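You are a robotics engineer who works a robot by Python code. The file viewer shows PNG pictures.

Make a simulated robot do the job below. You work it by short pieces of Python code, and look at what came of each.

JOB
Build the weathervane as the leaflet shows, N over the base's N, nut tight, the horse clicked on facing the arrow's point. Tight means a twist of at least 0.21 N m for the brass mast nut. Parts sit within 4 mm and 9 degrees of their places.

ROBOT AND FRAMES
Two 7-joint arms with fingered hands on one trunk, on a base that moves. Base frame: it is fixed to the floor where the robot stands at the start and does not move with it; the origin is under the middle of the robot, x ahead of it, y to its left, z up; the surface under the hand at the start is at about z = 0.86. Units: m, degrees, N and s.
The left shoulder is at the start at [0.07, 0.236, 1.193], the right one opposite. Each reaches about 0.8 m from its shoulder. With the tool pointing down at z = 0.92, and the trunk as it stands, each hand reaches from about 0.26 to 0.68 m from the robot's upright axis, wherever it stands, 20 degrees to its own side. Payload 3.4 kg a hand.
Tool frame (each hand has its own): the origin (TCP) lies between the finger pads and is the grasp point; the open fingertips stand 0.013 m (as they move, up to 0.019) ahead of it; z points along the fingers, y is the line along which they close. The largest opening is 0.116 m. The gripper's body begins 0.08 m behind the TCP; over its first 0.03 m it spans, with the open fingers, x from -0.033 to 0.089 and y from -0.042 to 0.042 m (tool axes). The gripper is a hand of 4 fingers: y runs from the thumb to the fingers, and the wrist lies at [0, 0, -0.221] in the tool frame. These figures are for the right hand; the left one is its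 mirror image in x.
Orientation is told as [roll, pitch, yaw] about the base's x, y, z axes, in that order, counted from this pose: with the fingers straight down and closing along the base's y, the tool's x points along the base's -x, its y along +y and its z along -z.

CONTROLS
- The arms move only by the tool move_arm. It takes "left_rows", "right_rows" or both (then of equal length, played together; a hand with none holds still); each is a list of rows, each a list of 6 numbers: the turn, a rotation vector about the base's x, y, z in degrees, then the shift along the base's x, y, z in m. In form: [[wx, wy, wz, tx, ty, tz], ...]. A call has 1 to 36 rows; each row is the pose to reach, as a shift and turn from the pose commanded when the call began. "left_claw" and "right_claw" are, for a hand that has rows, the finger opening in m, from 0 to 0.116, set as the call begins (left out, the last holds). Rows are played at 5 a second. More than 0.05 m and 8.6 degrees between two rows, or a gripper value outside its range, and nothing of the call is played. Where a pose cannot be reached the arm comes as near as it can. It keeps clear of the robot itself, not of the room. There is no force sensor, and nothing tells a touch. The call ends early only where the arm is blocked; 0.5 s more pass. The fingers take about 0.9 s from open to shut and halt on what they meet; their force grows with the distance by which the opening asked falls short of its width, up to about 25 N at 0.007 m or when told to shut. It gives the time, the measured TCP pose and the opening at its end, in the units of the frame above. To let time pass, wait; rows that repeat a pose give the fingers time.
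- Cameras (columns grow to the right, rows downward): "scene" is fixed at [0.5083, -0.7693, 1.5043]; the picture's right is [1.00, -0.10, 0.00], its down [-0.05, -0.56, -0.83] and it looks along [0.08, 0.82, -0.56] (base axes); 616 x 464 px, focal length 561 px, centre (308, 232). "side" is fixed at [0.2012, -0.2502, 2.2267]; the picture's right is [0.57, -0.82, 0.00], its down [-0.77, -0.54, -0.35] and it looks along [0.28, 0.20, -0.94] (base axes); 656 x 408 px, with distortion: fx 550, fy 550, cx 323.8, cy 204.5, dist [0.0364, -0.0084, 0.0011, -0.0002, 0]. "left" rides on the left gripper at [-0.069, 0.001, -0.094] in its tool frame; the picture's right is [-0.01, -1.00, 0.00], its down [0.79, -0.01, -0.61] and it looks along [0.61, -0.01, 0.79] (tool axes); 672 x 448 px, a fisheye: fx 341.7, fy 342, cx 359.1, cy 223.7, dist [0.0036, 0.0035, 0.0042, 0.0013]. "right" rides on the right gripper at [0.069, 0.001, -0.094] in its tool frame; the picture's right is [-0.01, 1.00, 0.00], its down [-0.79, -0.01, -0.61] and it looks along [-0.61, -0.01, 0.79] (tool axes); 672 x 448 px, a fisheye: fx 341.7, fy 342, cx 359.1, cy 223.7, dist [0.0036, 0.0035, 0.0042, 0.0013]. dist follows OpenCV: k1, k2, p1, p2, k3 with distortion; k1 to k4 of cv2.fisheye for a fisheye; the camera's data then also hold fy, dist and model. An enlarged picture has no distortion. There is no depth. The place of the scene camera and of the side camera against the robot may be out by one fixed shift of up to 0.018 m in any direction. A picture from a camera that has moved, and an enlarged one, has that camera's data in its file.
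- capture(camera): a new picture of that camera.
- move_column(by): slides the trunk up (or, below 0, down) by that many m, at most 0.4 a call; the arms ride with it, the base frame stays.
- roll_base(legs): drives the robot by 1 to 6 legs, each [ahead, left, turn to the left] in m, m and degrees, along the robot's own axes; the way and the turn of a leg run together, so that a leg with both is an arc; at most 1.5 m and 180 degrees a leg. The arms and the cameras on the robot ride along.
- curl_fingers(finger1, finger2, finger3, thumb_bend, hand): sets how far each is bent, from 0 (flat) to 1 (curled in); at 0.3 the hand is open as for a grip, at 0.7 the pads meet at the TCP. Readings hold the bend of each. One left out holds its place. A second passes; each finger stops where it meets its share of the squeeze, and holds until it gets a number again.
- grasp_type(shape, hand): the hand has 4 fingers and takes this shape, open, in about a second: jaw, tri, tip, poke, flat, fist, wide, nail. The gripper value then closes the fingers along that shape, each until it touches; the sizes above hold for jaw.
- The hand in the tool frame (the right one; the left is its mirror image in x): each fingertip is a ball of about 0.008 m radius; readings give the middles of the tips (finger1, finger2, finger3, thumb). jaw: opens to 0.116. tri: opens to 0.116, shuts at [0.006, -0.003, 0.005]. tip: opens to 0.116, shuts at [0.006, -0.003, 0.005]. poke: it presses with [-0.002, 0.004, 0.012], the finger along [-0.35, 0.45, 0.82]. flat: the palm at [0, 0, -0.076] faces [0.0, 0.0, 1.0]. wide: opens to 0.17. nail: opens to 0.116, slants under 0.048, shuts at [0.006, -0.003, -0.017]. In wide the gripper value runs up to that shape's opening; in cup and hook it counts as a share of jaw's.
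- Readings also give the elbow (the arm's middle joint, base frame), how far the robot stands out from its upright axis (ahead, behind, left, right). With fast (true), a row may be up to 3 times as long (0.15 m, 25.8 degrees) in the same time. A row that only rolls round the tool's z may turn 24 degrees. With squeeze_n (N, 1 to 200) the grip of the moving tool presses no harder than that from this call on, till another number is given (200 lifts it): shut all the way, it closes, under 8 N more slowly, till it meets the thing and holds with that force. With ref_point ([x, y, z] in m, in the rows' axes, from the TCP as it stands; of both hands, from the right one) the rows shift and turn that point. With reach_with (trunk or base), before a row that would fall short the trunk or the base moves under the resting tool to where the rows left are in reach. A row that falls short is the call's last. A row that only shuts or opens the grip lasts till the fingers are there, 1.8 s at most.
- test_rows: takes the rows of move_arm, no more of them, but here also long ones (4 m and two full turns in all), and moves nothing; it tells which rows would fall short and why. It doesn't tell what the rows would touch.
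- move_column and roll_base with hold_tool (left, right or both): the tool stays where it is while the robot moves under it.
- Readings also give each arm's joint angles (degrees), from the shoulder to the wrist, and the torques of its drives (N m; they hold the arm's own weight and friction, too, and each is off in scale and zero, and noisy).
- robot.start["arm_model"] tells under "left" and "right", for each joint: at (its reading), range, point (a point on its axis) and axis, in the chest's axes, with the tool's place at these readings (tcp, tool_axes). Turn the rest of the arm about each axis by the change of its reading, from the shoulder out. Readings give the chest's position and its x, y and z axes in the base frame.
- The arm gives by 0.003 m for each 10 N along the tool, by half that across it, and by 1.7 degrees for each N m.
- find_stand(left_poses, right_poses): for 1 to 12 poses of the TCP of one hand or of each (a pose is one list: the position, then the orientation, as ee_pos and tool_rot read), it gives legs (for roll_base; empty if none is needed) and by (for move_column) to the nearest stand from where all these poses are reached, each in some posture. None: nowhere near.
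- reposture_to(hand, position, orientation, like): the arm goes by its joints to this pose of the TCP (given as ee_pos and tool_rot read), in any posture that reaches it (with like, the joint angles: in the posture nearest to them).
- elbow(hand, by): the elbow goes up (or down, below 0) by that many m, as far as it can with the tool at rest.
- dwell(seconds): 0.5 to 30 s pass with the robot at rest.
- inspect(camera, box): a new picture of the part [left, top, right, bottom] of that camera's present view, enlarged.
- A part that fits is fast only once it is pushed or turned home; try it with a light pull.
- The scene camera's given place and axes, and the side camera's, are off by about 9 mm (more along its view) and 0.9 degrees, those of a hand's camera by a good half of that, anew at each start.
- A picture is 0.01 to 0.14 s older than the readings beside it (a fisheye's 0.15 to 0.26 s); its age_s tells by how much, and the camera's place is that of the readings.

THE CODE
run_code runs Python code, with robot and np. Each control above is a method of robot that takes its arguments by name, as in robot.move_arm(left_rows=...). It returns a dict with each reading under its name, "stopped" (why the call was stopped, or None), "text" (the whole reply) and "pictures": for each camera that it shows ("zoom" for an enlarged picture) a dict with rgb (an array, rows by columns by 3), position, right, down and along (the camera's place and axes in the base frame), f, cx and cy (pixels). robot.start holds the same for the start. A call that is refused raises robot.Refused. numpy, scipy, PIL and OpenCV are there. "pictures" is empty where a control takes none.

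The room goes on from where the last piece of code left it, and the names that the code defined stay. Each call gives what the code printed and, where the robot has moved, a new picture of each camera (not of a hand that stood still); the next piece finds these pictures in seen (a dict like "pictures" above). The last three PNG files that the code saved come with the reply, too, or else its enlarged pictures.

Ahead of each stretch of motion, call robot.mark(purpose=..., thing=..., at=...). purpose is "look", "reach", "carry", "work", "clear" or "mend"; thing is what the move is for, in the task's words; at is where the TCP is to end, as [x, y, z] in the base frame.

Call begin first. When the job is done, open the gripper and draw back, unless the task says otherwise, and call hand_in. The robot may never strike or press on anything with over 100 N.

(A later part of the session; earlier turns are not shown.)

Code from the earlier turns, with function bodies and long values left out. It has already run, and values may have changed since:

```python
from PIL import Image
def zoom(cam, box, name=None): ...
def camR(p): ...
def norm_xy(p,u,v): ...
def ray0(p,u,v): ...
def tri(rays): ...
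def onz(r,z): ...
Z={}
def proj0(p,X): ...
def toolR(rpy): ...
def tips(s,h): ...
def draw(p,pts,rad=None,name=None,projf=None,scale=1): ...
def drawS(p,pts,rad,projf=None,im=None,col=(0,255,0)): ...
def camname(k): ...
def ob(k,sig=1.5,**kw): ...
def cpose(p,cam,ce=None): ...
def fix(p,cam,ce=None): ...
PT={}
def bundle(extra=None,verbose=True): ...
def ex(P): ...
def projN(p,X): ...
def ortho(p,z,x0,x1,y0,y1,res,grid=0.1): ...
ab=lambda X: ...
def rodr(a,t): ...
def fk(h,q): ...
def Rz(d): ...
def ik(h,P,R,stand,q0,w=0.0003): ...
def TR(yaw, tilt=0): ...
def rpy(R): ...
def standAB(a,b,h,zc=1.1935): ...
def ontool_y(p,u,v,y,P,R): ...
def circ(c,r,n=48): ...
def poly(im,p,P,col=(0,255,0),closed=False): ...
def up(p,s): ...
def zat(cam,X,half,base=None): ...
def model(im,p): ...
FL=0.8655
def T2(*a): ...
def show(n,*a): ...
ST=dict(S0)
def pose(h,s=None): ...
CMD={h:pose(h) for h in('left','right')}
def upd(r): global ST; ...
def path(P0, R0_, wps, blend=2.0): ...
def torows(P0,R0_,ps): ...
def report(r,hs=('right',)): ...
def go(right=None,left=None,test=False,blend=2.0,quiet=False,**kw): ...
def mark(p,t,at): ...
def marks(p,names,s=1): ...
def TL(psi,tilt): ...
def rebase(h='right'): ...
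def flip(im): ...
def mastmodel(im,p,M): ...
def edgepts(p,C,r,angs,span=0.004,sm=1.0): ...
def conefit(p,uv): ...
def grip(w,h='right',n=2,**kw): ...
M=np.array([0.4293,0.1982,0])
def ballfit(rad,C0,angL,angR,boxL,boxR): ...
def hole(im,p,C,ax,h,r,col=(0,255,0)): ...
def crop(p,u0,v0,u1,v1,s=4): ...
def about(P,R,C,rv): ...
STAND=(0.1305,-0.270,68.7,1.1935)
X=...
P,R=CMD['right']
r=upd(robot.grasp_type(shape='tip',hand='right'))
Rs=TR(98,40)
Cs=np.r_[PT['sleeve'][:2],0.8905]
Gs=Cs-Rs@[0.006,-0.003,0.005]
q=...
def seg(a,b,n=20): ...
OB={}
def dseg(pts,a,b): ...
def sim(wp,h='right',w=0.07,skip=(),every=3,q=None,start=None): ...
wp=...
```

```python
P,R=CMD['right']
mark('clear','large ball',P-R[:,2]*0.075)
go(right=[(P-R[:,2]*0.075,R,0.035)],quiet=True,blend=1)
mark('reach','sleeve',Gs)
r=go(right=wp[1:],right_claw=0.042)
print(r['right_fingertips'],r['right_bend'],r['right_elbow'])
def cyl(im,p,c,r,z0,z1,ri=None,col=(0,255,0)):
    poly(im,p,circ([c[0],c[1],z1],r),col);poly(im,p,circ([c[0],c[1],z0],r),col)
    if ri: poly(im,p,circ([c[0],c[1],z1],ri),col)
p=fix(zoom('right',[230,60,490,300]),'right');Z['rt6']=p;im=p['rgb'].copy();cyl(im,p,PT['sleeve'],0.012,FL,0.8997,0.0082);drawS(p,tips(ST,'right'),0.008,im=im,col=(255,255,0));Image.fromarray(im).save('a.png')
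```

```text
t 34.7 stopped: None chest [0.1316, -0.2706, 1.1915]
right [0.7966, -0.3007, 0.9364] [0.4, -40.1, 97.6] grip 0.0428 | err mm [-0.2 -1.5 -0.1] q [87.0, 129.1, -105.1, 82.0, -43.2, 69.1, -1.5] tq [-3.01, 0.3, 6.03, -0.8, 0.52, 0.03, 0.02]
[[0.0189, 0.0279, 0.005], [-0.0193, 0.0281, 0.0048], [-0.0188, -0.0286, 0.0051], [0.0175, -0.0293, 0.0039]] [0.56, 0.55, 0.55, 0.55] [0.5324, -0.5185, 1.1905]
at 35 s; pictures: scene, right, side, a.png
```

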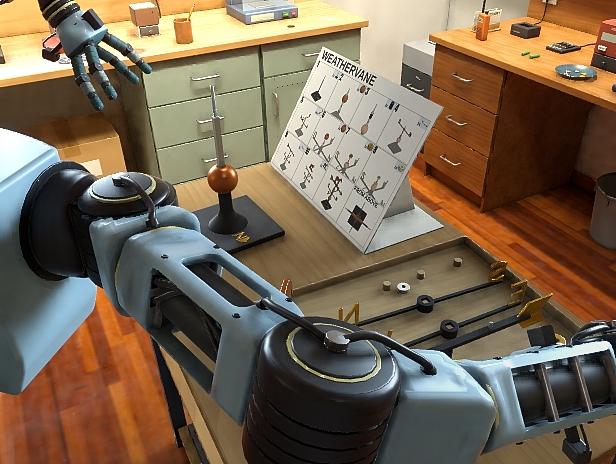

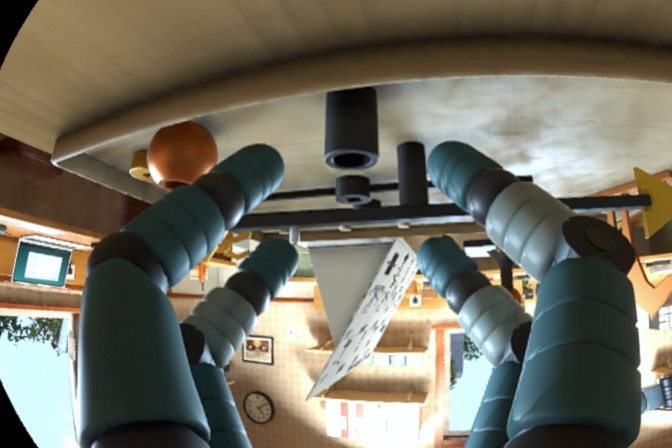

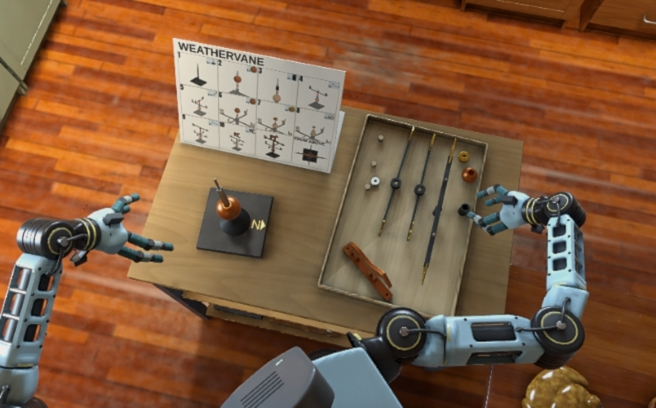

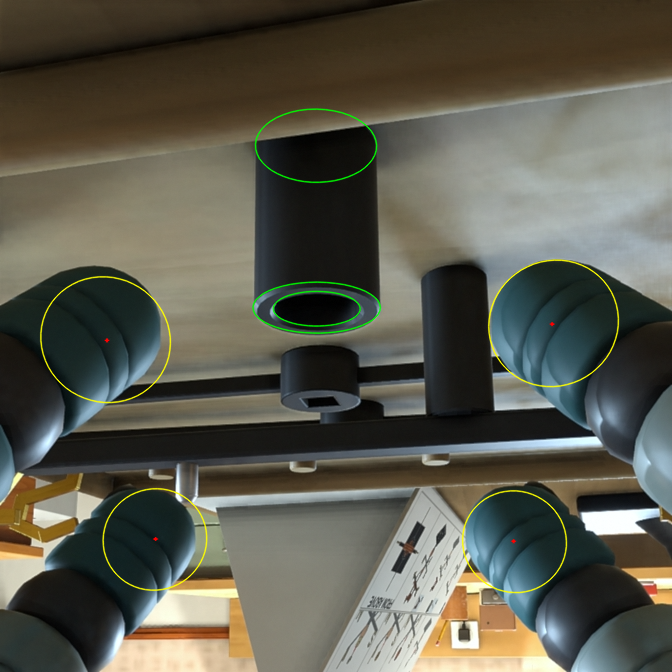

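```python
Rs=TR(98,48);PINCH=np.array([0.0187,0,0.005]);Gs=Cs-Rs@PINCH
# keep the commanded/measured offset small by averaging it over the last poses
wp=[(Gs-Rs[:,2]*0.025+[0,0,0.004],Rs,0.02),(Gs,Rs,0.012)]
sim(wp,w=0.042,every=10)
mark('reach','sleeve',Gs)
r=go(right=wp)
p=fix(zoom('right',[250,60,470,260]),'right');Z['rt7']=p;im=p['rgb'].copy();cyl(im,p,PT['sleeve'],0.012,FL,0.8997,0.0082);drawS(p,tips(ST,'right'),0.008,im=im,col=(255,255,0));Image.fromarray(im).save('a.png')
p=fix(zoom('side',[430,175,530,240]),'side');im=p['rgb'].copy();cyl(im,p,PT['sleeve'],0.012,FL,0.8997,0.0082);drawS(p,tips(ST,'right'),0.008,im=im,col=(255,255,0));Image.fromarray(im).save('b.png')
T=tips(ST,'right');print((T[0]+T[3])/2,Cs)
```

```text
0 [ 0.797 -0.295  0.935] [  88.  129. -106.   81.  -42.   69.   -2.] 0.0 elb [ 0.54 -0.52  1.19]
5 [ 0.794 -0.26   0.908] [  96.  126. -116.   80.  -37.   65.   -7.] 0.0 elb [ 0.55 -0.51  1.17]
{'horse': (np.float64(0.198), 'upper', 5), 'mast': (np.float64(0.445), 'upper', 0), 'leaf': (np.float64(0.326), 'f-0.0191', 5), 'arrow': (np.float64(0.027), 'f-0.0191', 5), 'ns': (np.float64(0.163), 'f-0.0191', 5), 'ew': (np.float64(0.097), 'f-0.0191', 5)}
t 36.3 stopped: None chest [0.1318, -0.2705, 1.1915]
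right [0.7945, -0.26, 0.906] [0.3, -48.3, 97.6] grip 0.0428 | err mm [ 0.2 -0.4 -1.7] q [95.6, 126.0, -115.8, 79.7, -36.8, 65.0, -7.0] tq [-1.66, -1.66, 5.58, 0.04, 0.52, 0.01, -0.04]
[ 0.7963 -0.2686  0.8894] [ 0.7955 -0.2683  0.8905]
at 36 s; pictures: scene, right, side, a.png, b.png
```

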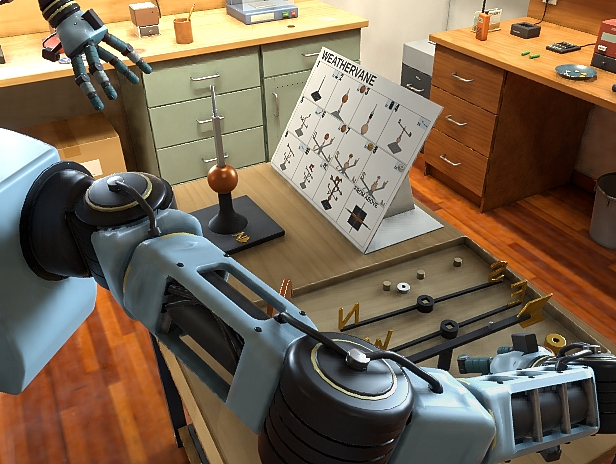

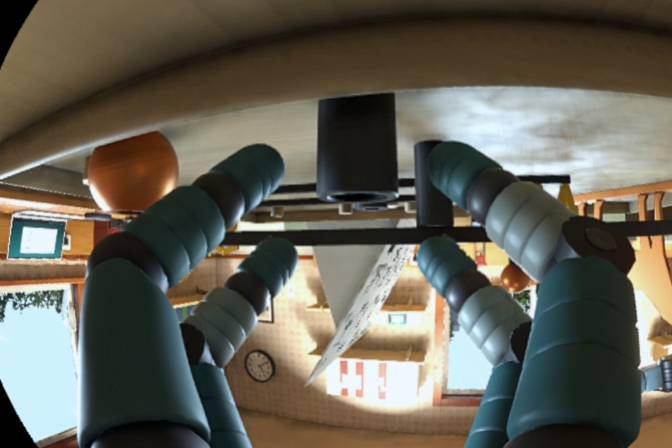

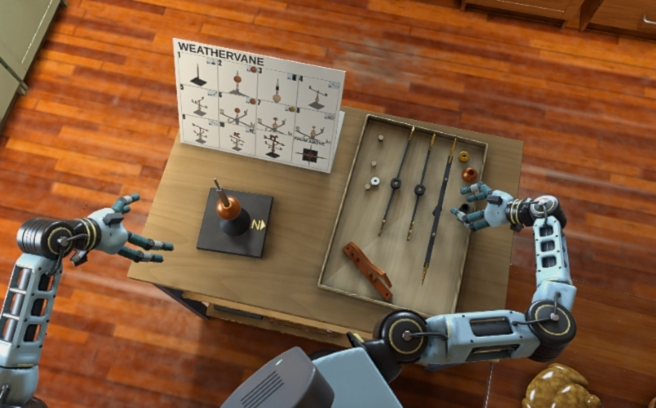

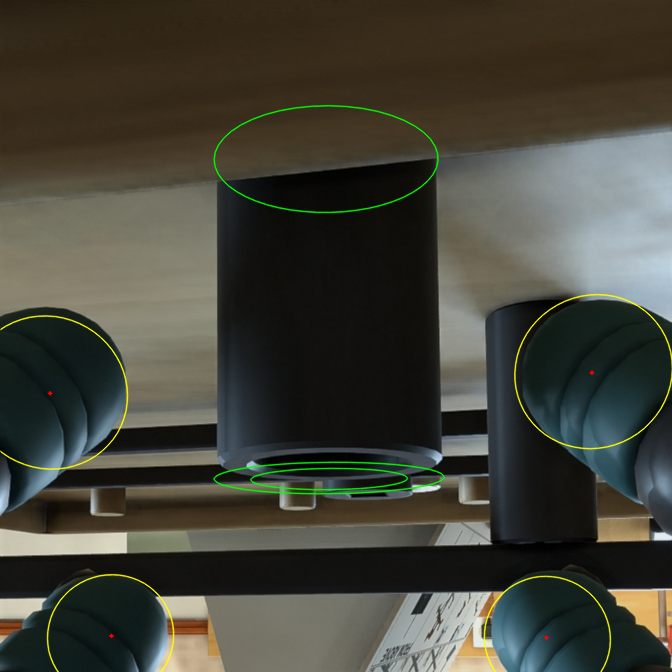

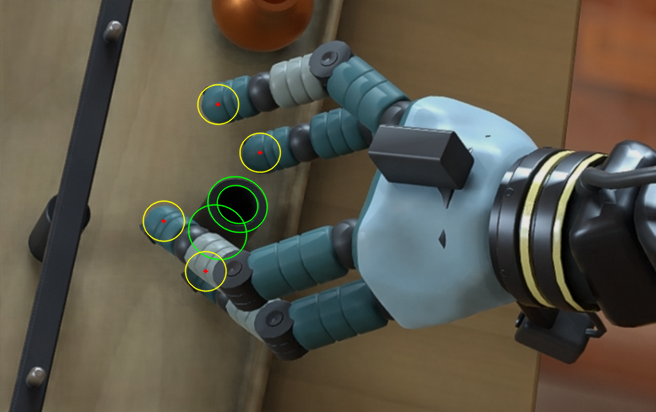

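```python
def curl(h='right',**kw):
    r=upd(robot.curl_fingers(hand=h,**kw));print('grip',r[h+'_grip_width'],r['stopped'],np.array(r[h+'_fingertips']).round(4).tolist(),r[h+'_bend'],r[h+'_shape']);return r
r=curl(finger1=0.72,thumb_bend=0.72)
p=fix(zoom('right',[250,60,470,260]),'right');Z['rt8']=p
p=fix(zoom('side',[430,175,530,240]),'side')
```

```text
grip 0.0194 None [[0.0185, 0.0221, 0.0059], [-0.0193, 0.0281, 0.0048], [-0.0188, -0.0286, 0.0051], [0.0183, -0.0123, 0.0048]] [0.6, 0.55, 0.55, 0.68] fingers
at 38 s; pictures: scene, right, side, 109_zoom.png, 110_zoom.png
```

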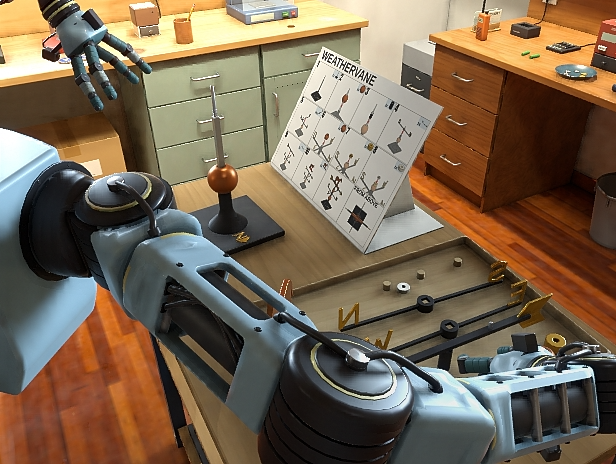

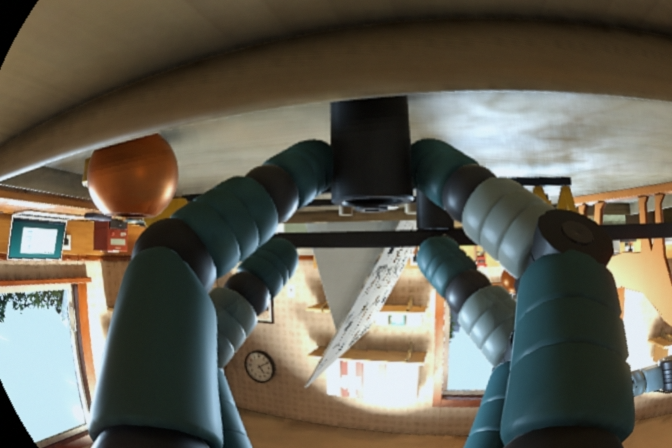

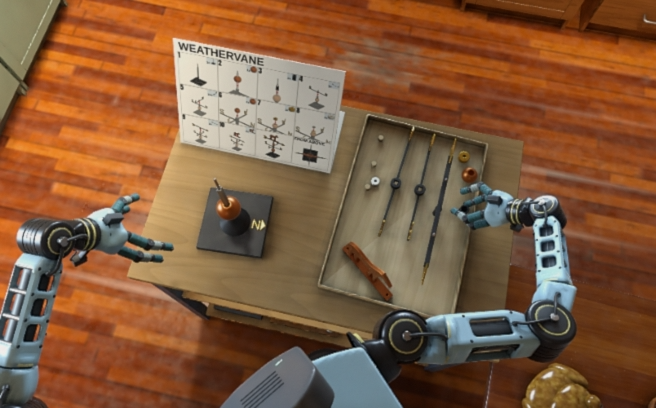

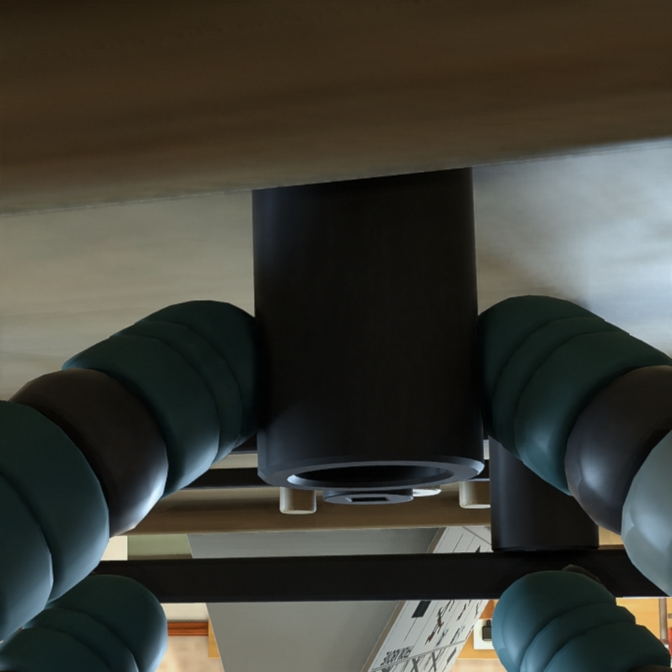

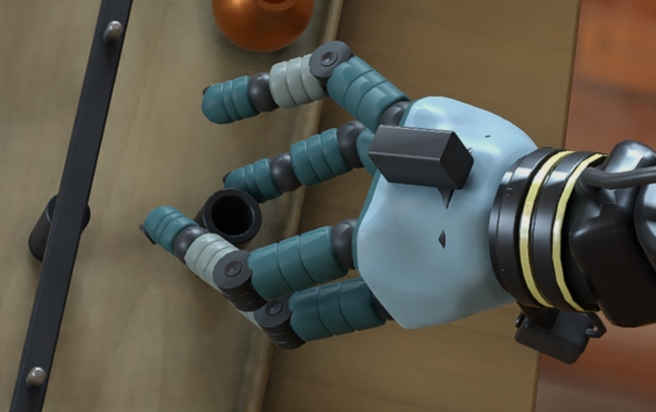

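```python
P,R=CMD['right'];SL=np.array([0.0185,0.0049,0.005])
Rm=TR(82,48);Pm=M+[0,0,1.197]-Rm@SL
wp=[(P+[0,0,0.035],None,0.018),(np.r_[0.81,-0.21,1.04],TR(94,48)),(np.r_[0.72,0.0,1.16],TR(82,48)),(np.r_[0.56,0.16,1.225],Rm),(Pm+[0,0,0.012],Rm),(Pm,Rm,0.01)]
sim(wp+[(Pm+[0,0,-0.167],Rm)],w=0.04);go(right=wp+[(Pm+[0,0,-0.167],Rm)],test=True);
```

```text
0 [ 0.794 -0.26   0.913] [  95.  126. -115.   80.  -37.   65.   -6.] 0.0 elb [ 0.54 -0.51  1.17]
3 [ 0.8   -0.241  0.979] [  89.  127. -101.   86.  -39.   67.    5.] 0.0 elb [ 0.54 -0.51  1.19]
6 [ 0.793 -0.17   1.063] [ 82. 126. -84.  97. -44.  62.  27.] 0.0 elb [ 0.55 -0.51  1.21]
9 [ 0.751 -0.073  1.118] [ 73. 121. -67. 110. -55.  52.  57.] 0.0 elb [ 0.57 -0.49  1.24]
12 [0.699 0.02  1.168] [ 66. 105. -47. 115. -76.  57.  91.] 0.0 elb [ 0.61 -0.43  1.23]
15 [0.618 0.102 1.201] [ 74.  78. -42. 116. -98.  76. 113.] 0.0 elb [ 0.65 -0.32  1.19]
18 [0.529 0.171 1.225] [  85.   54.  -49.  111. -111.   88.  126.] 0.0 elb [ 0.63 -0.2   1.19]
21 [0.438 0.205 1.221] [  89.   39.  -56.  109. -119.   92.  138.] 0.0 elb [ 0.6  -0.14  1.2 ]
24 [0.435 0.206 1.129] [  78.   44.  -61.  118. -128.   84.  143.] 0.0 elb [ 0.61 -0.16  1.16]
27 [0.435 0.206 1.047] [  69.   47.  -67.  120. -138.   76.  147.] 0.0 elb [ 0.61 -0.17  1.13]
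{'horse': (np.float64(0.099), 'upper', 27), 'mast': (np.float64(0.014), 'f0.0191', 23), 'leaf': (np.float64(0.14), 'f-0.019-1', 12), 'arrow': (np.float64(0.028), 'f-0.0191', 0), 'ns': (np.float64(0.147), 'elbow', 27), 'ew': (np.float64(0.098), 'f-0.0191', 0)}
28 rows: every row is in reach
right fingertips at the last pose, as now bent (base frame): [[0.413, 0.201, 1.028], [0.41, 0.226, 1.057], [0.467, 0.218, 1.057], [0.447, 0.196, 1.029]]
at 38 s; pictures: scene, side
```

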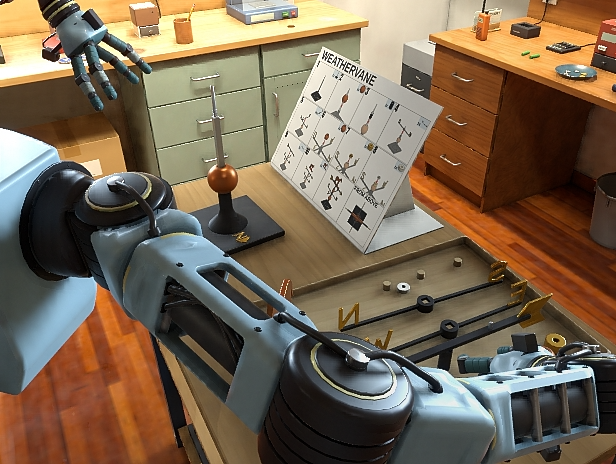

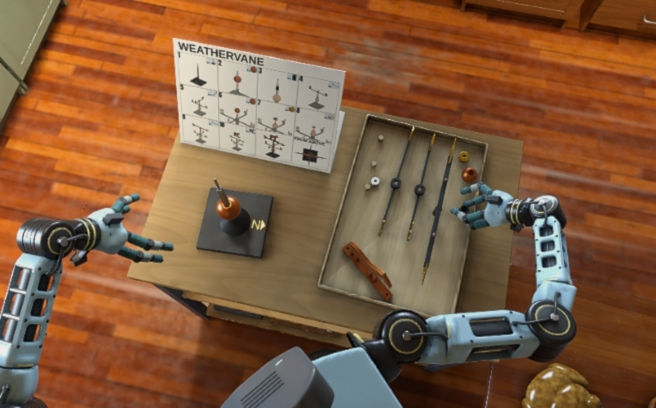

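```python
mark('carry','sleeve',Pm+[0,0,-0.167])
r=go(right=wp);print(r['right_fingertips'])
def two(boxL,boxR,draw=None,name='a.png',fl=False):
    L=fix(zoom('left',boxL),'left');Rr=fix(zoom('right',boxR),'right');ims=[]
    for p in(L,Rr):
        im=p['rgb'].copy()
        if draw: draw(im,p)
        ims.append(im)
    Image.fromarray(np.hstack(ims)).save(name);return L,Rr
L,Rr=two([315,270,405,360],[270,30,450,230])
```

```text
t 44.1 stopped: None chest [0.1309, -0.2702, 1.1954]
right [0.4367, 0.2059, 1.2126] [0.2, -48.1, 81.6] grip 0.0192 | err mm [ 1.3 -0.2 -1.5] q [82.8, 36.1, -50.2, 111.1, -123.5, 95.7, 136.8] tq [11.93, 0.43, 5.56, -0.25, -0.5, -0.54, -0.05]
[[0.0185, 0.0221, 0.0059], [-0.0193, 0.0281, 0.0048], [-0.0188, -0.0286, 0.0051], [0.0178, -0.0134, 0.0061]]
at 44 s; pictures: scene, right, side, a.png
```

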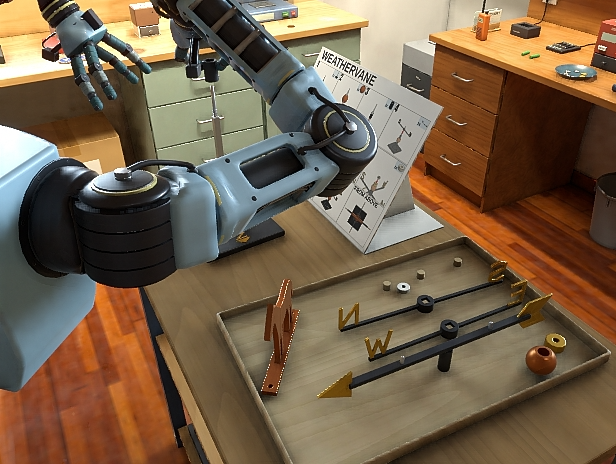

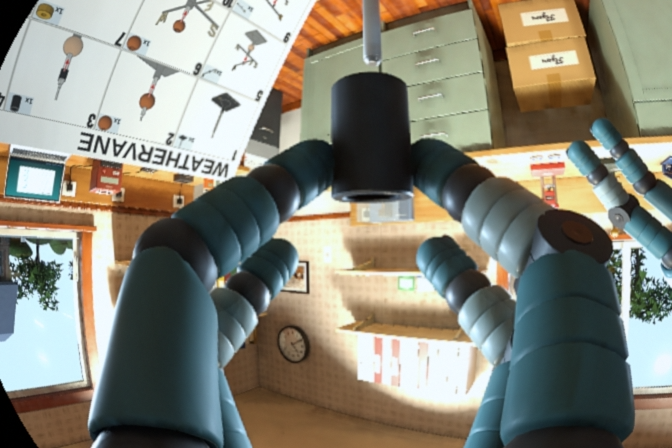

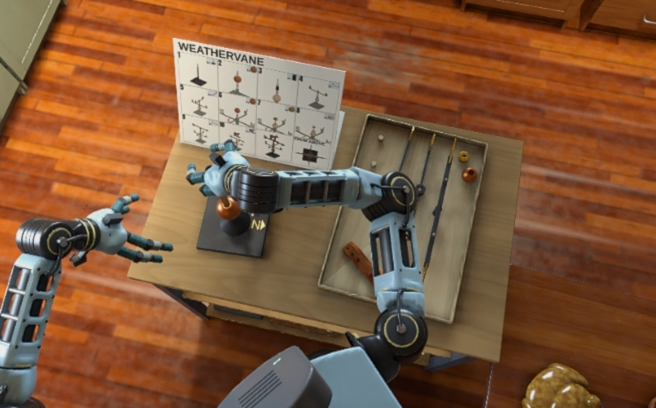

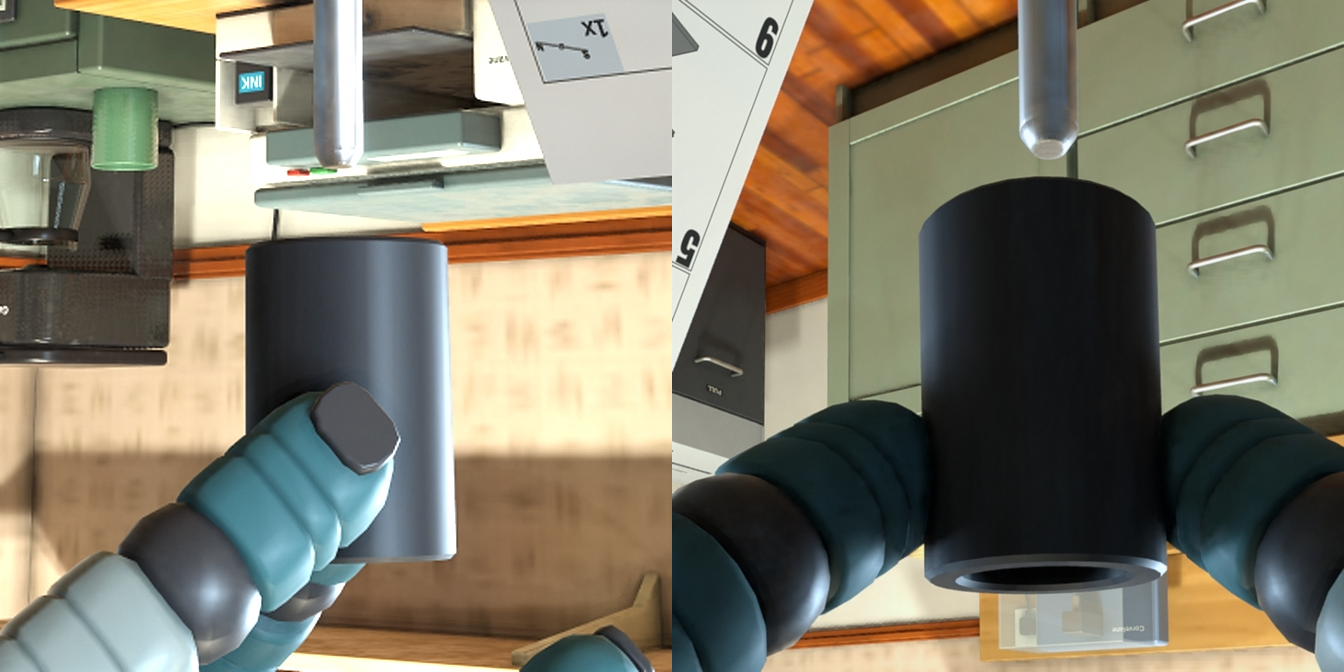

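```python
def plane(p,a,b):
    o,d1=ray0(p,*a);_,d2=ray0(p,*b);n=np.cross(d1,d2);return n/np.linalg.norm(n),o
def axis2(L,la,lb,Rr,ra,rb,z):
    (n1,o1),(n2,o2)=plane(L,la,lb),plane(Rr,ra,rb);d=np.cross(n1,n2);d/=d[2]
    X=np.linalg.solve(np.array([n1,n2,[0,0,1]]),[n1@o1,n2@o2,z]);return X,d
Xs,ds=axis2(L,(346.5,250),(349.3,420),Rr,(365.5,235),(374,570),1.169)
Xm,e=tri([ray0(L,338.5,166),ray0(Rr,377,149)])
print(Xs,np.degrees(ds[:2]),Xm,e,'corr mm',(Xm-Xs)[:2]*1000)
print('bottom z',onz(ray0(L,346.5,243),0)[2], [ (ray0(L,346.5,v)[0]+ray0(L,346.5,v)[1]*np.linalg.norm((Xs-L['position'])[:2])/np.linalg.norm(ray0(L,346.5,v)[1][:2]))[2] for v in(166,243,558)])
```

```text
[0.4311 0.1983 1.169 ] [-0.7854  0.8242] [0.4297 0.198  1.1607] [0.000281752715233357, 0.000281752715233662] corr mm [-1.352  -0.3271]
bottom z 0.0 [np.float64(1.16035949149734), np.float64(1.1693310474859187), np.float64(1.2042731052261293)]
at 44 s; pictures: none, as the robot has not moved
```

```python
def align(Xs,ds,Xm):
    P,R=CMD['right'];Pm_,_=pose('right');C=Xs+(P-Pm_)
    ds=ds/np.linalg.norm(ds);P1,R1=about(P,R,C,np.degrees(np.cross(ds,[0,0,1])))
    return P1+np.r_[(Xm-Xs)[:2],0],R1
P1,R1=align(Xs,ds,Xm)
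r=go(right=[(P1+[0,0,-0.005],R1,0.008),(P1+[0,0,-0.058],R1,0.02),(P1+[0,0,-0.074],R1,0.007),(P1+[0,0,-0.09],R1,0.012)],blend=1.5)
L,Rr=two([305,165,415,285],[250,30,470,330],lambda im,p:poly(im,p,[M+[0,0,1.0],M+[0,0,1.16]],(255,0,0)))
```

```text
t 46.4 stopped: None chest [0.131, -0.2703, 1.1949]
right [0.4356, 0.2046, 1.1229] [1.7, -48.9, 80.5] grip 0.0191 | err mm [ 1.  -0.5 -1.2] q [71.2, 42.7, -55.1, 119.8, -131.9, 85.8, 141.8] tq [10.63, 1.15, 5.76, 0.82, -0.62, -0.48, 0.03]
at 46 s; pictures: scene, right, side, a.png
```

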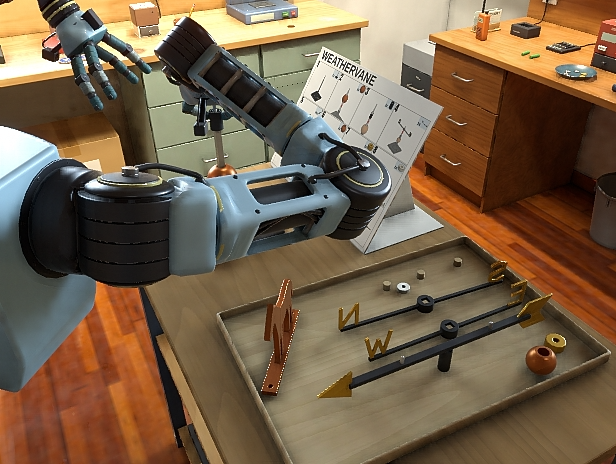

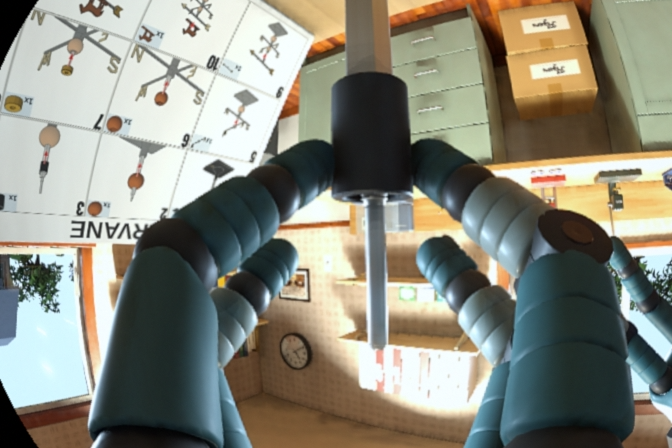

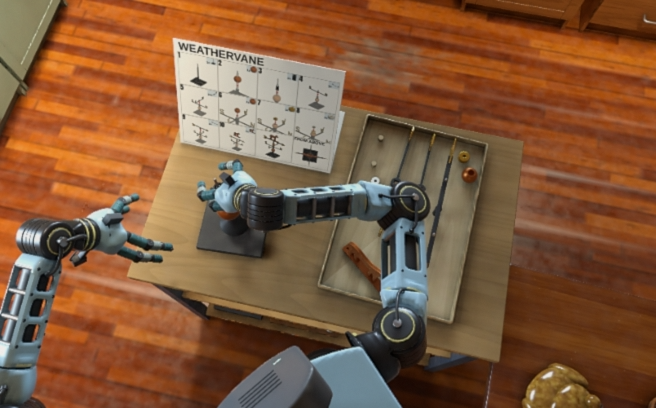

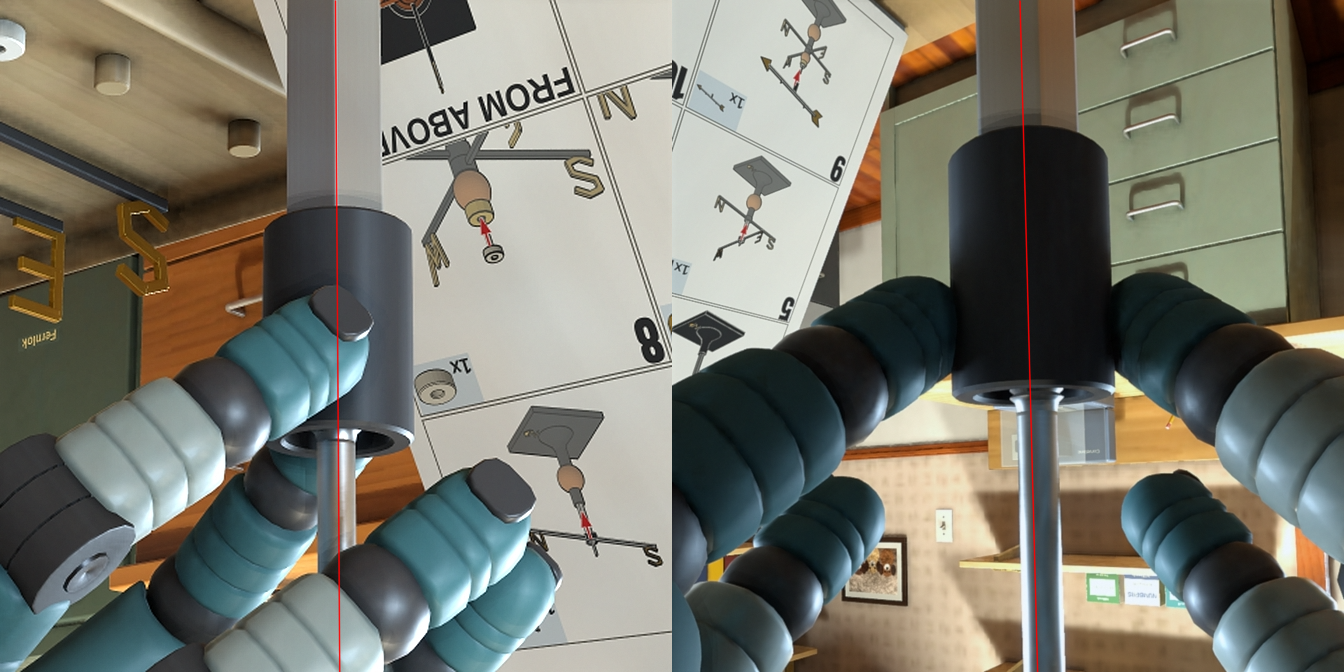

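```python
r=go(right=[(P1+[0,0,-0.155],R1,0.022),(P1+[0,0,-0.1645],R1,0.006)])
L,Rr=two([305,85,415,205],[250,30,470,330])
yNS=19.5;Rn=TR(yNS);Gn=np.r_[PT['ns'][:2],0.8785]
P,R=CMD['right']
wp0=[(P-R[:,2]*0.07,R,0.035)]
wp=[(np.r_[0.56,0.09,1.09],TR(62,30)),(np.r_[0.72,-0.05,1.02],TR(28,5)),(Gn+[0,0,0.07],Rn),(Gn+[0,0,0.05],Rn,0.02)]
Rnm=TR(116.8)
wp2=[(Gn,Rn),(Gn+[0,0,0.06],Rn,0.02),(np.r_[0.69,-0.04,1.10],TR(40)),(np.r_[0.56,0.08,1.20],TR(90)),(M+[0,0,1.205],Rnm),(M+[0,0,1.088],Rnm)]
sim(wp0+wp+wp2,w=0.04);go(right=wp0+wp+wp2,test=True);
```

```text
t 48.1 stopped: None chest [0.1309, -0.2703, 1.1949]
right [0.4351, 0.2051, 1.0478] [1.7, -48.9, 80.5] grip 0.0191 | err mm [ 0.5 -0.  -1.8] q [61.9, 45.2, -59.5, 121.7, -141.5, 78.2, 144.4] tq [10.23, 1.67, 6.02, 1.48, -0.58, -0.51, -0.05]
0 [0.434 0.198 1.056] [  62.   46.  -59.  123. -140.   79.  144.] 0.0 elb [ 0.61 -0.18  1.11]
3 [0.463 0.136 1.094] [  65.   54.  -52.  131. -127.   89.  147.] 0.0 elb [ 0.63 -0.21  1.14]
6 [0.565 0.083 1.086] [  65.   65.  -46.  123. -112.   98.  146.] 0.0 elb [ 0.65 -0.26  1.16]
9 [0.651 0.011 1.05 ] [  60.   80.  -45.  116. -101.   96.  148.] 0.0 elb [ 0.65 -0.33  1.18]
12 [ 0.728 -0.058  1.002] [ 54.  88. -49. 101. -93.  93. 145.] 0.0 elb [ 0.64 -0.36  1.19]
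15 [ 0.758 -0.084  0.916] [ 46.  89. -56.  93. -91.  81. 143.] 0.0 elb [ 0.64 -0.36  1.19]
18 [ 0.758 -0.084  0.917] [ 46.  89. -56.  93. -91.  81. 143.] 0.0 elb [ 0.64 -0.36  1.19]
21 [ 0.73  -0.066  1.004] [ 54.  87. -48.  98. -91.  96. 141.] 0.0 elb [ 0.64 -0.36  1.19]
24 [ 0.685 -0.035  1.1  ] [ 82.  78. -58.  98. -88. 114. 136.] 0.0 elb [ 0.65 -0.31  1.2 ]
27 [0.627 0.018 1.149] [108.  66. -82.  94. -80. 114. 125.] 0.0 elb [ 0.64 -0.26  1.24]
30 [0.567 0.073 1.193] [116.  50. -87.  84. -75. 114. 109.] 0.0 elb [ 0.62 -0.2   1.28]
33 [0.486 0.147 1.203] [115.  30. -86.  69. -75. 112.  96.] 0.0 elb [ 0.56 -0.12  1.3 ]
36 [0.429 0.198 1.166] [110.  17. -88.  59. -77. 107.  86.] 0.0 elb [ 0.52 -0.08  1.29]
39 [0.429 0.198 1.088] [103.  22. -90.  69. -80.  99.  90.] 0.0 elb [ 0.54 -0.08  1.26]
{'horse': (np.float64(0.086), 'elbow', 0), 'mast': (np.float64(-0.004), 'hand', 39), 'leaf': (np.float64(0.111), 'f-0.0191', 13), 'arrow': (np.float64(0.057), 'f-0.019-1', 17), 'ns': (np.float64(0.076), 'cam', 16), 'ew': (np.float64(0.079), 'f0.019-1', 16)}
40 rows: every row is in reach
right fingertips at the last pose, as now bent (base frame): [[0.419, 0.171, 1.081], [0.395, 0.202, 1.082], [0.447, 0.228, 1.082], [0.449, 0.187, 1.081]]
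at 48 s; pictures: scene, right, side, a.png
```

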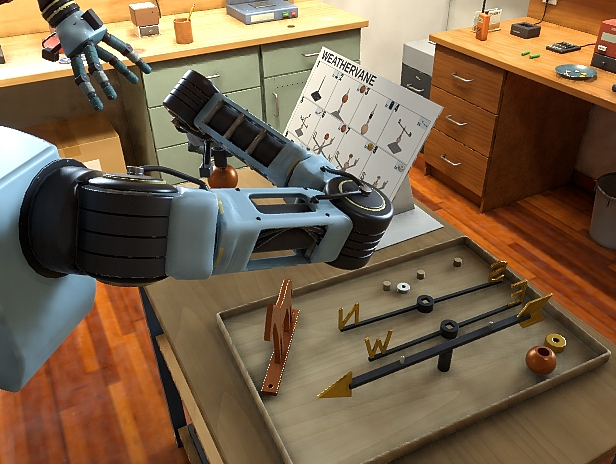

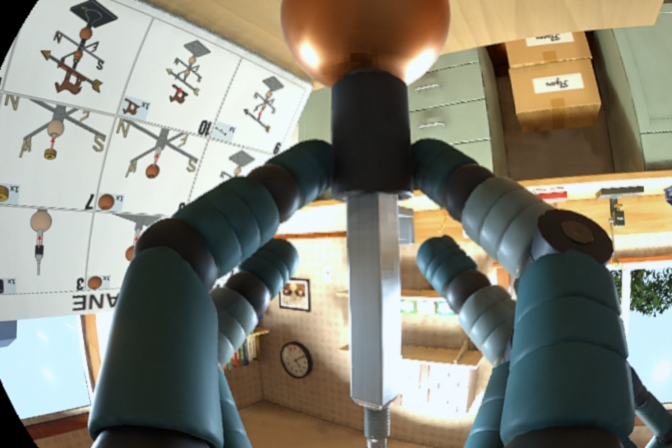

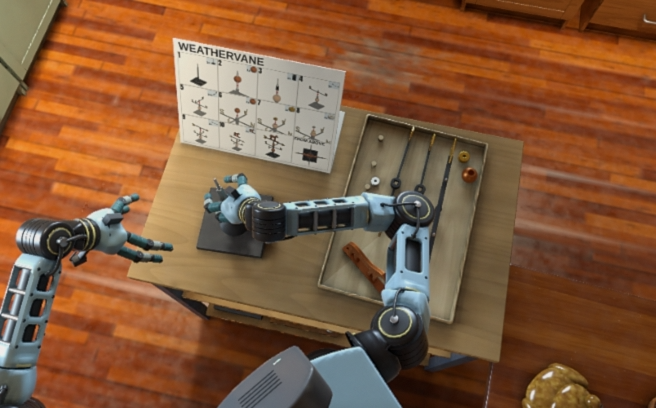

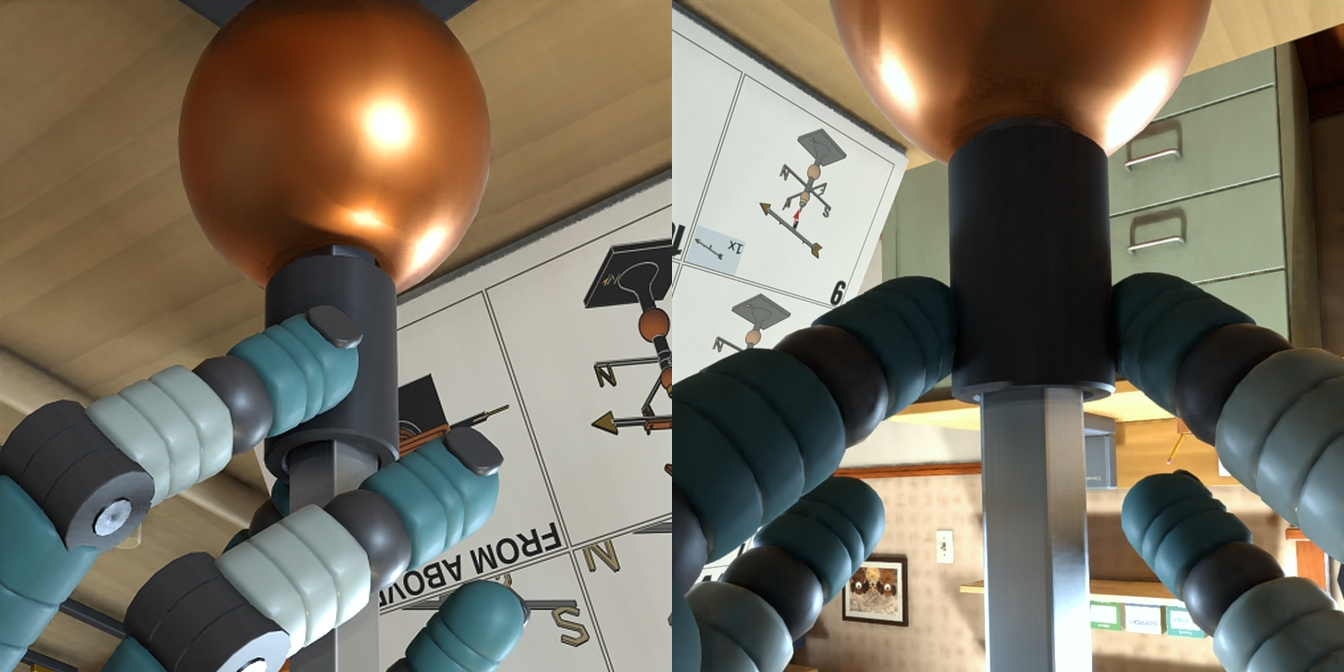

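```python
P,R=CMD['right']
mark('clear','sleeve',P-R[:,2]*0.07)
upd(robot.grasp_type(shape='jaw',hand='right'))
go(right=wp0,quiet=True,blend=1)
mark('reach','N-S arm',Gn)
r=go(right=wp,right_claw=0.036);print(r['right_fingertips'])
def armmodel(im,p,c,yaw,zb,half=0.152):
    cyl(im,p,c,0.014,zb,zb+0.015);u=np.array([np.cos(np.radians(yaw)),np.sin(np.radians(yaw)),0]);v=np.cross([0,0,1],u);c=np.r_[c[:2],zb]
    for s in(-1,1): poly(im,p,seg(c-u*half+s*v*0.0025+[0,0,0.0105],c+u*half+s*v*0.0025+[0,0,0.0105]),(255,0,0))
    poly(im,p,[c+0.006*(a*u+b*v)+[0,0,0.015] for a,b in((1,1),(1,-1),(-1,-1),(-1,1))],(0,255,255),True)
p=fix(zoom('right',[270,50,450,250]),'right');Z['rt9']=p;im=p['rgb'].copy();armmodel(im,p,PT['ns'],yNS,FL)
p=fix(zoom('left',[305,85,415,205]),'left')
Image.fromarray(np.hstack([im,p['rgb']])).save('a.png')
```

```text
t 54.5 stopped: None chest [0.1312, -0.271, 1.1927]
right [0.7587, -0.0848, 0.9271] [-0.3, -0.2, 19.2] grip 0.0345 | err mm [ 0.9 -0.4 -1.4] q [44.1, 89.7, -51.1, 94.3, -91.2, 83.0, 144.0] tq [6.63, 7.91, 6.14, 0.1, -0.05, 0.12, 0.03]
[[0.0197, 0.026, 0.0044], [-0.0186, 0.0259, 0.0049], [-0.0187, -0.0258, 0.0052], [0.0179, -0.0261, 0.0049]]
at 55 s; pictures: scene, right, side, a.png
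```

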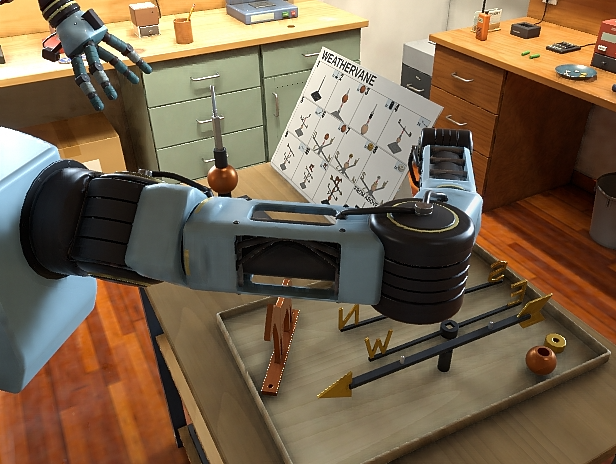

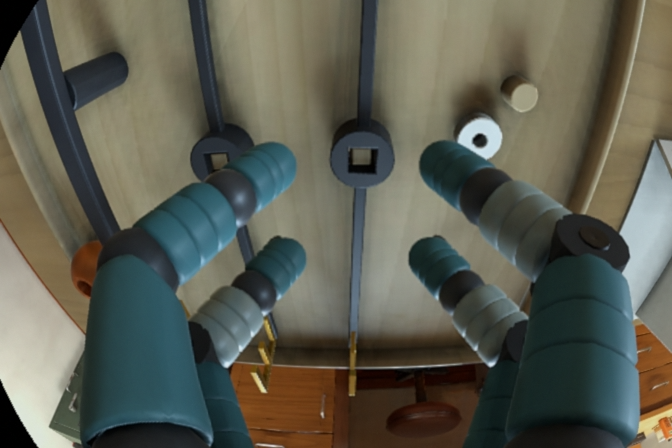

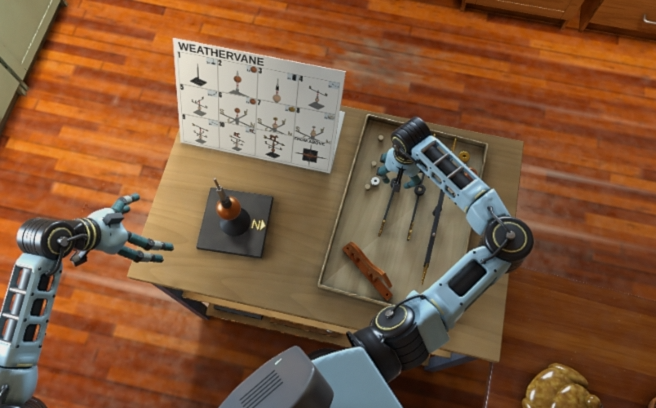

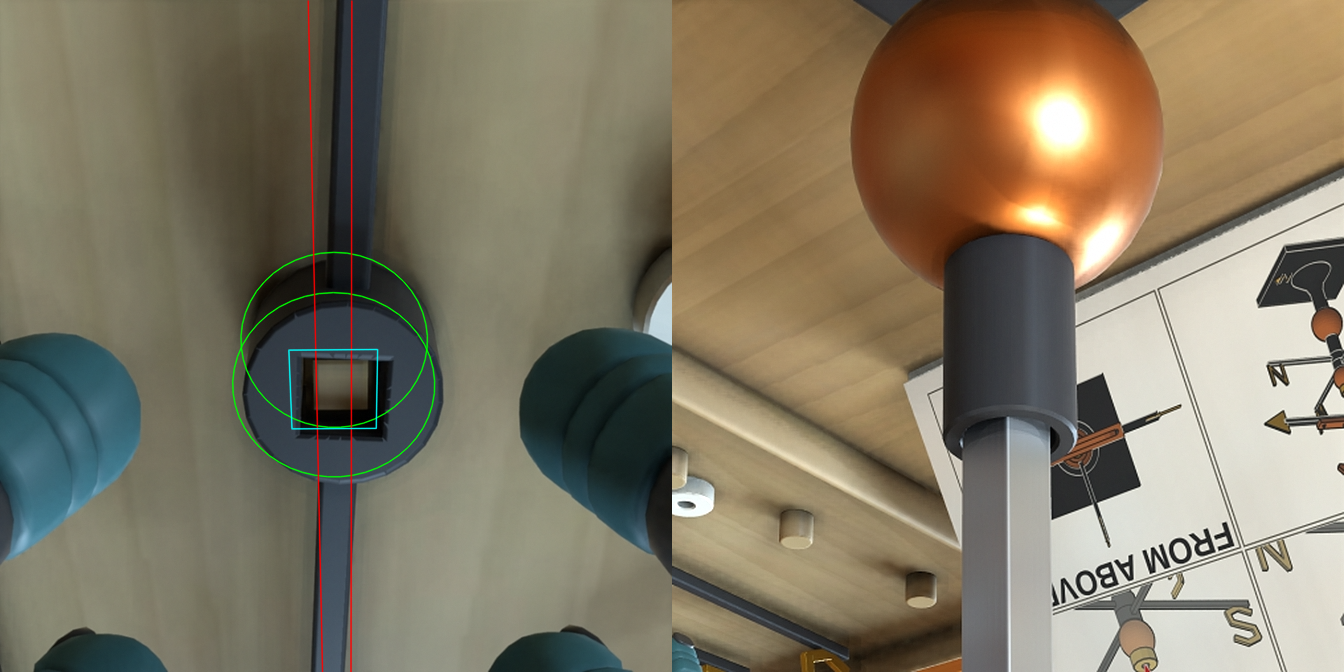

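```python
p=Z['rt9'];c=onz(ray0(p,343.5,393),FL+0.015);a=onz(ray0(p,361.5,2),0.876);b=onz(ray0(p,329,670),0.876)
print(c,c-PT['ns'],np.degrees(np.arctan2(*(b-a)[1::-1])))
print('hub dia',np.linalg.norm(onz(ray0(p,244,393),FL+0.015)-onz(ray0(p,443,393),FL+0.015)),'hole',np.linalg.norm(onz(ray0(p,302,385),FL+0.014)-onz(ray0(p,386,388),FL+0.014)),'bar',np.linalg.norm(onz(ray0(p,335,20),0.876)-onz(ray0(p,386,20),0.876)))
P,R=pose('right');print(R.T@(c-P))
a=zoom('scene',[330,255,520,380],'a.png')
p=fix(zoom('right',[440,60,560,180]),'right');Z['rt9b']=p;Image.fromarray(marks(p,['washer','dow2'])).save('b.png')
```

```text
[ 0.7578 -0.0828  0.8805] [0.     0.0015 0.0001] 16.745773841938757
hub dia 0.02768333960042723 hole 0.011736108330289052 bar 0.0059079266827910025
[0.0003 0.0024 0.0466]
washer [181.  477.9]; dow2 [425.2 243.5];
at 55 s; pictures: a.png, b.png
```

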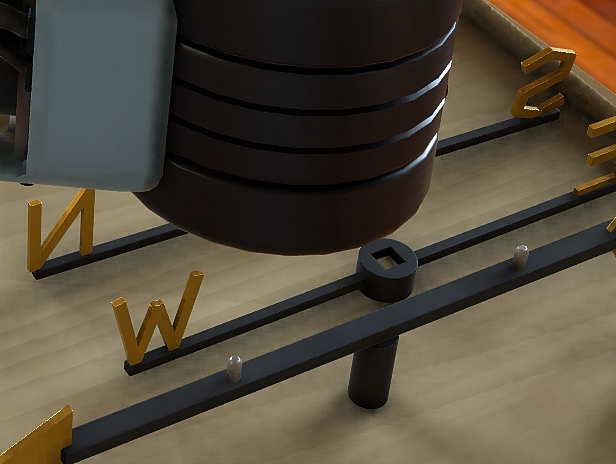

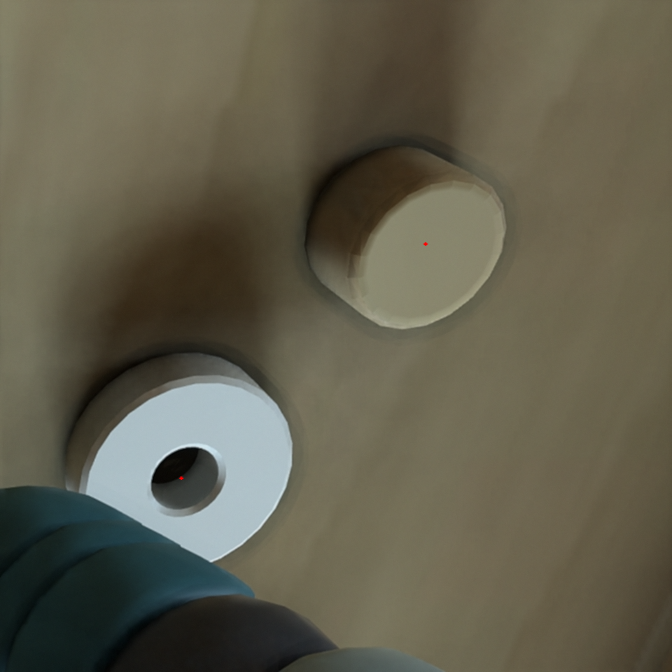

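```python
P,R=CMD['right'];Pm_,Rm_=pose('right');yNS=16.75
Rn=Rz(yNS-19.2)@R;d=np.r_[(c-Pm_)[:2],-0.0478]
mark('reach','N-S arm',P+d)
go(right=[(P+[d[0],d[1],-0.03],Rn,0.02),(P+d,Rn,0.01)],blend=1.5)
p=fix(zoom('right',[270,130,450,310]),'right');im0=p['rgb'].copy();armmodel(im0,p,c,yNS,FL)
grip(0.0,squeeze_n=14)
p=fix(zoom('right',[270,130,450,310]),'right');im=p['rgb'].copy();armmodel(im,p,c,yNS,FL)
Image.fromarray(np.hstack([im0,im])).save('a.png')
```

```text
t 55.9 stopped: None chest [0.1312, -0.271, 1.1927]
right [0.7568, -0.0833, 0.8802] [-0.2, 0.0, 16.9] grip 0.0345 | err mm [-0.1 -0.9 -0.5] q [40.4, 86.9, -53.8, 92.0, -93.1, 76.7, 146.4] tq [5.98, 8.89, 5.7, -0.01, -0.02, -0.03, -0.03]
grip 0.0034 None [[0.0194, 0.0083, 0.0045], [-0.0191, 0.0069, 0.0036], [-0.0184, -0.0105, 0.0036], [0.0181, -0.0093, 0.003]] [0.7, 0.71, 0.69, 0.69]
at 58 s; pictures: scene, right, side, a.png
```

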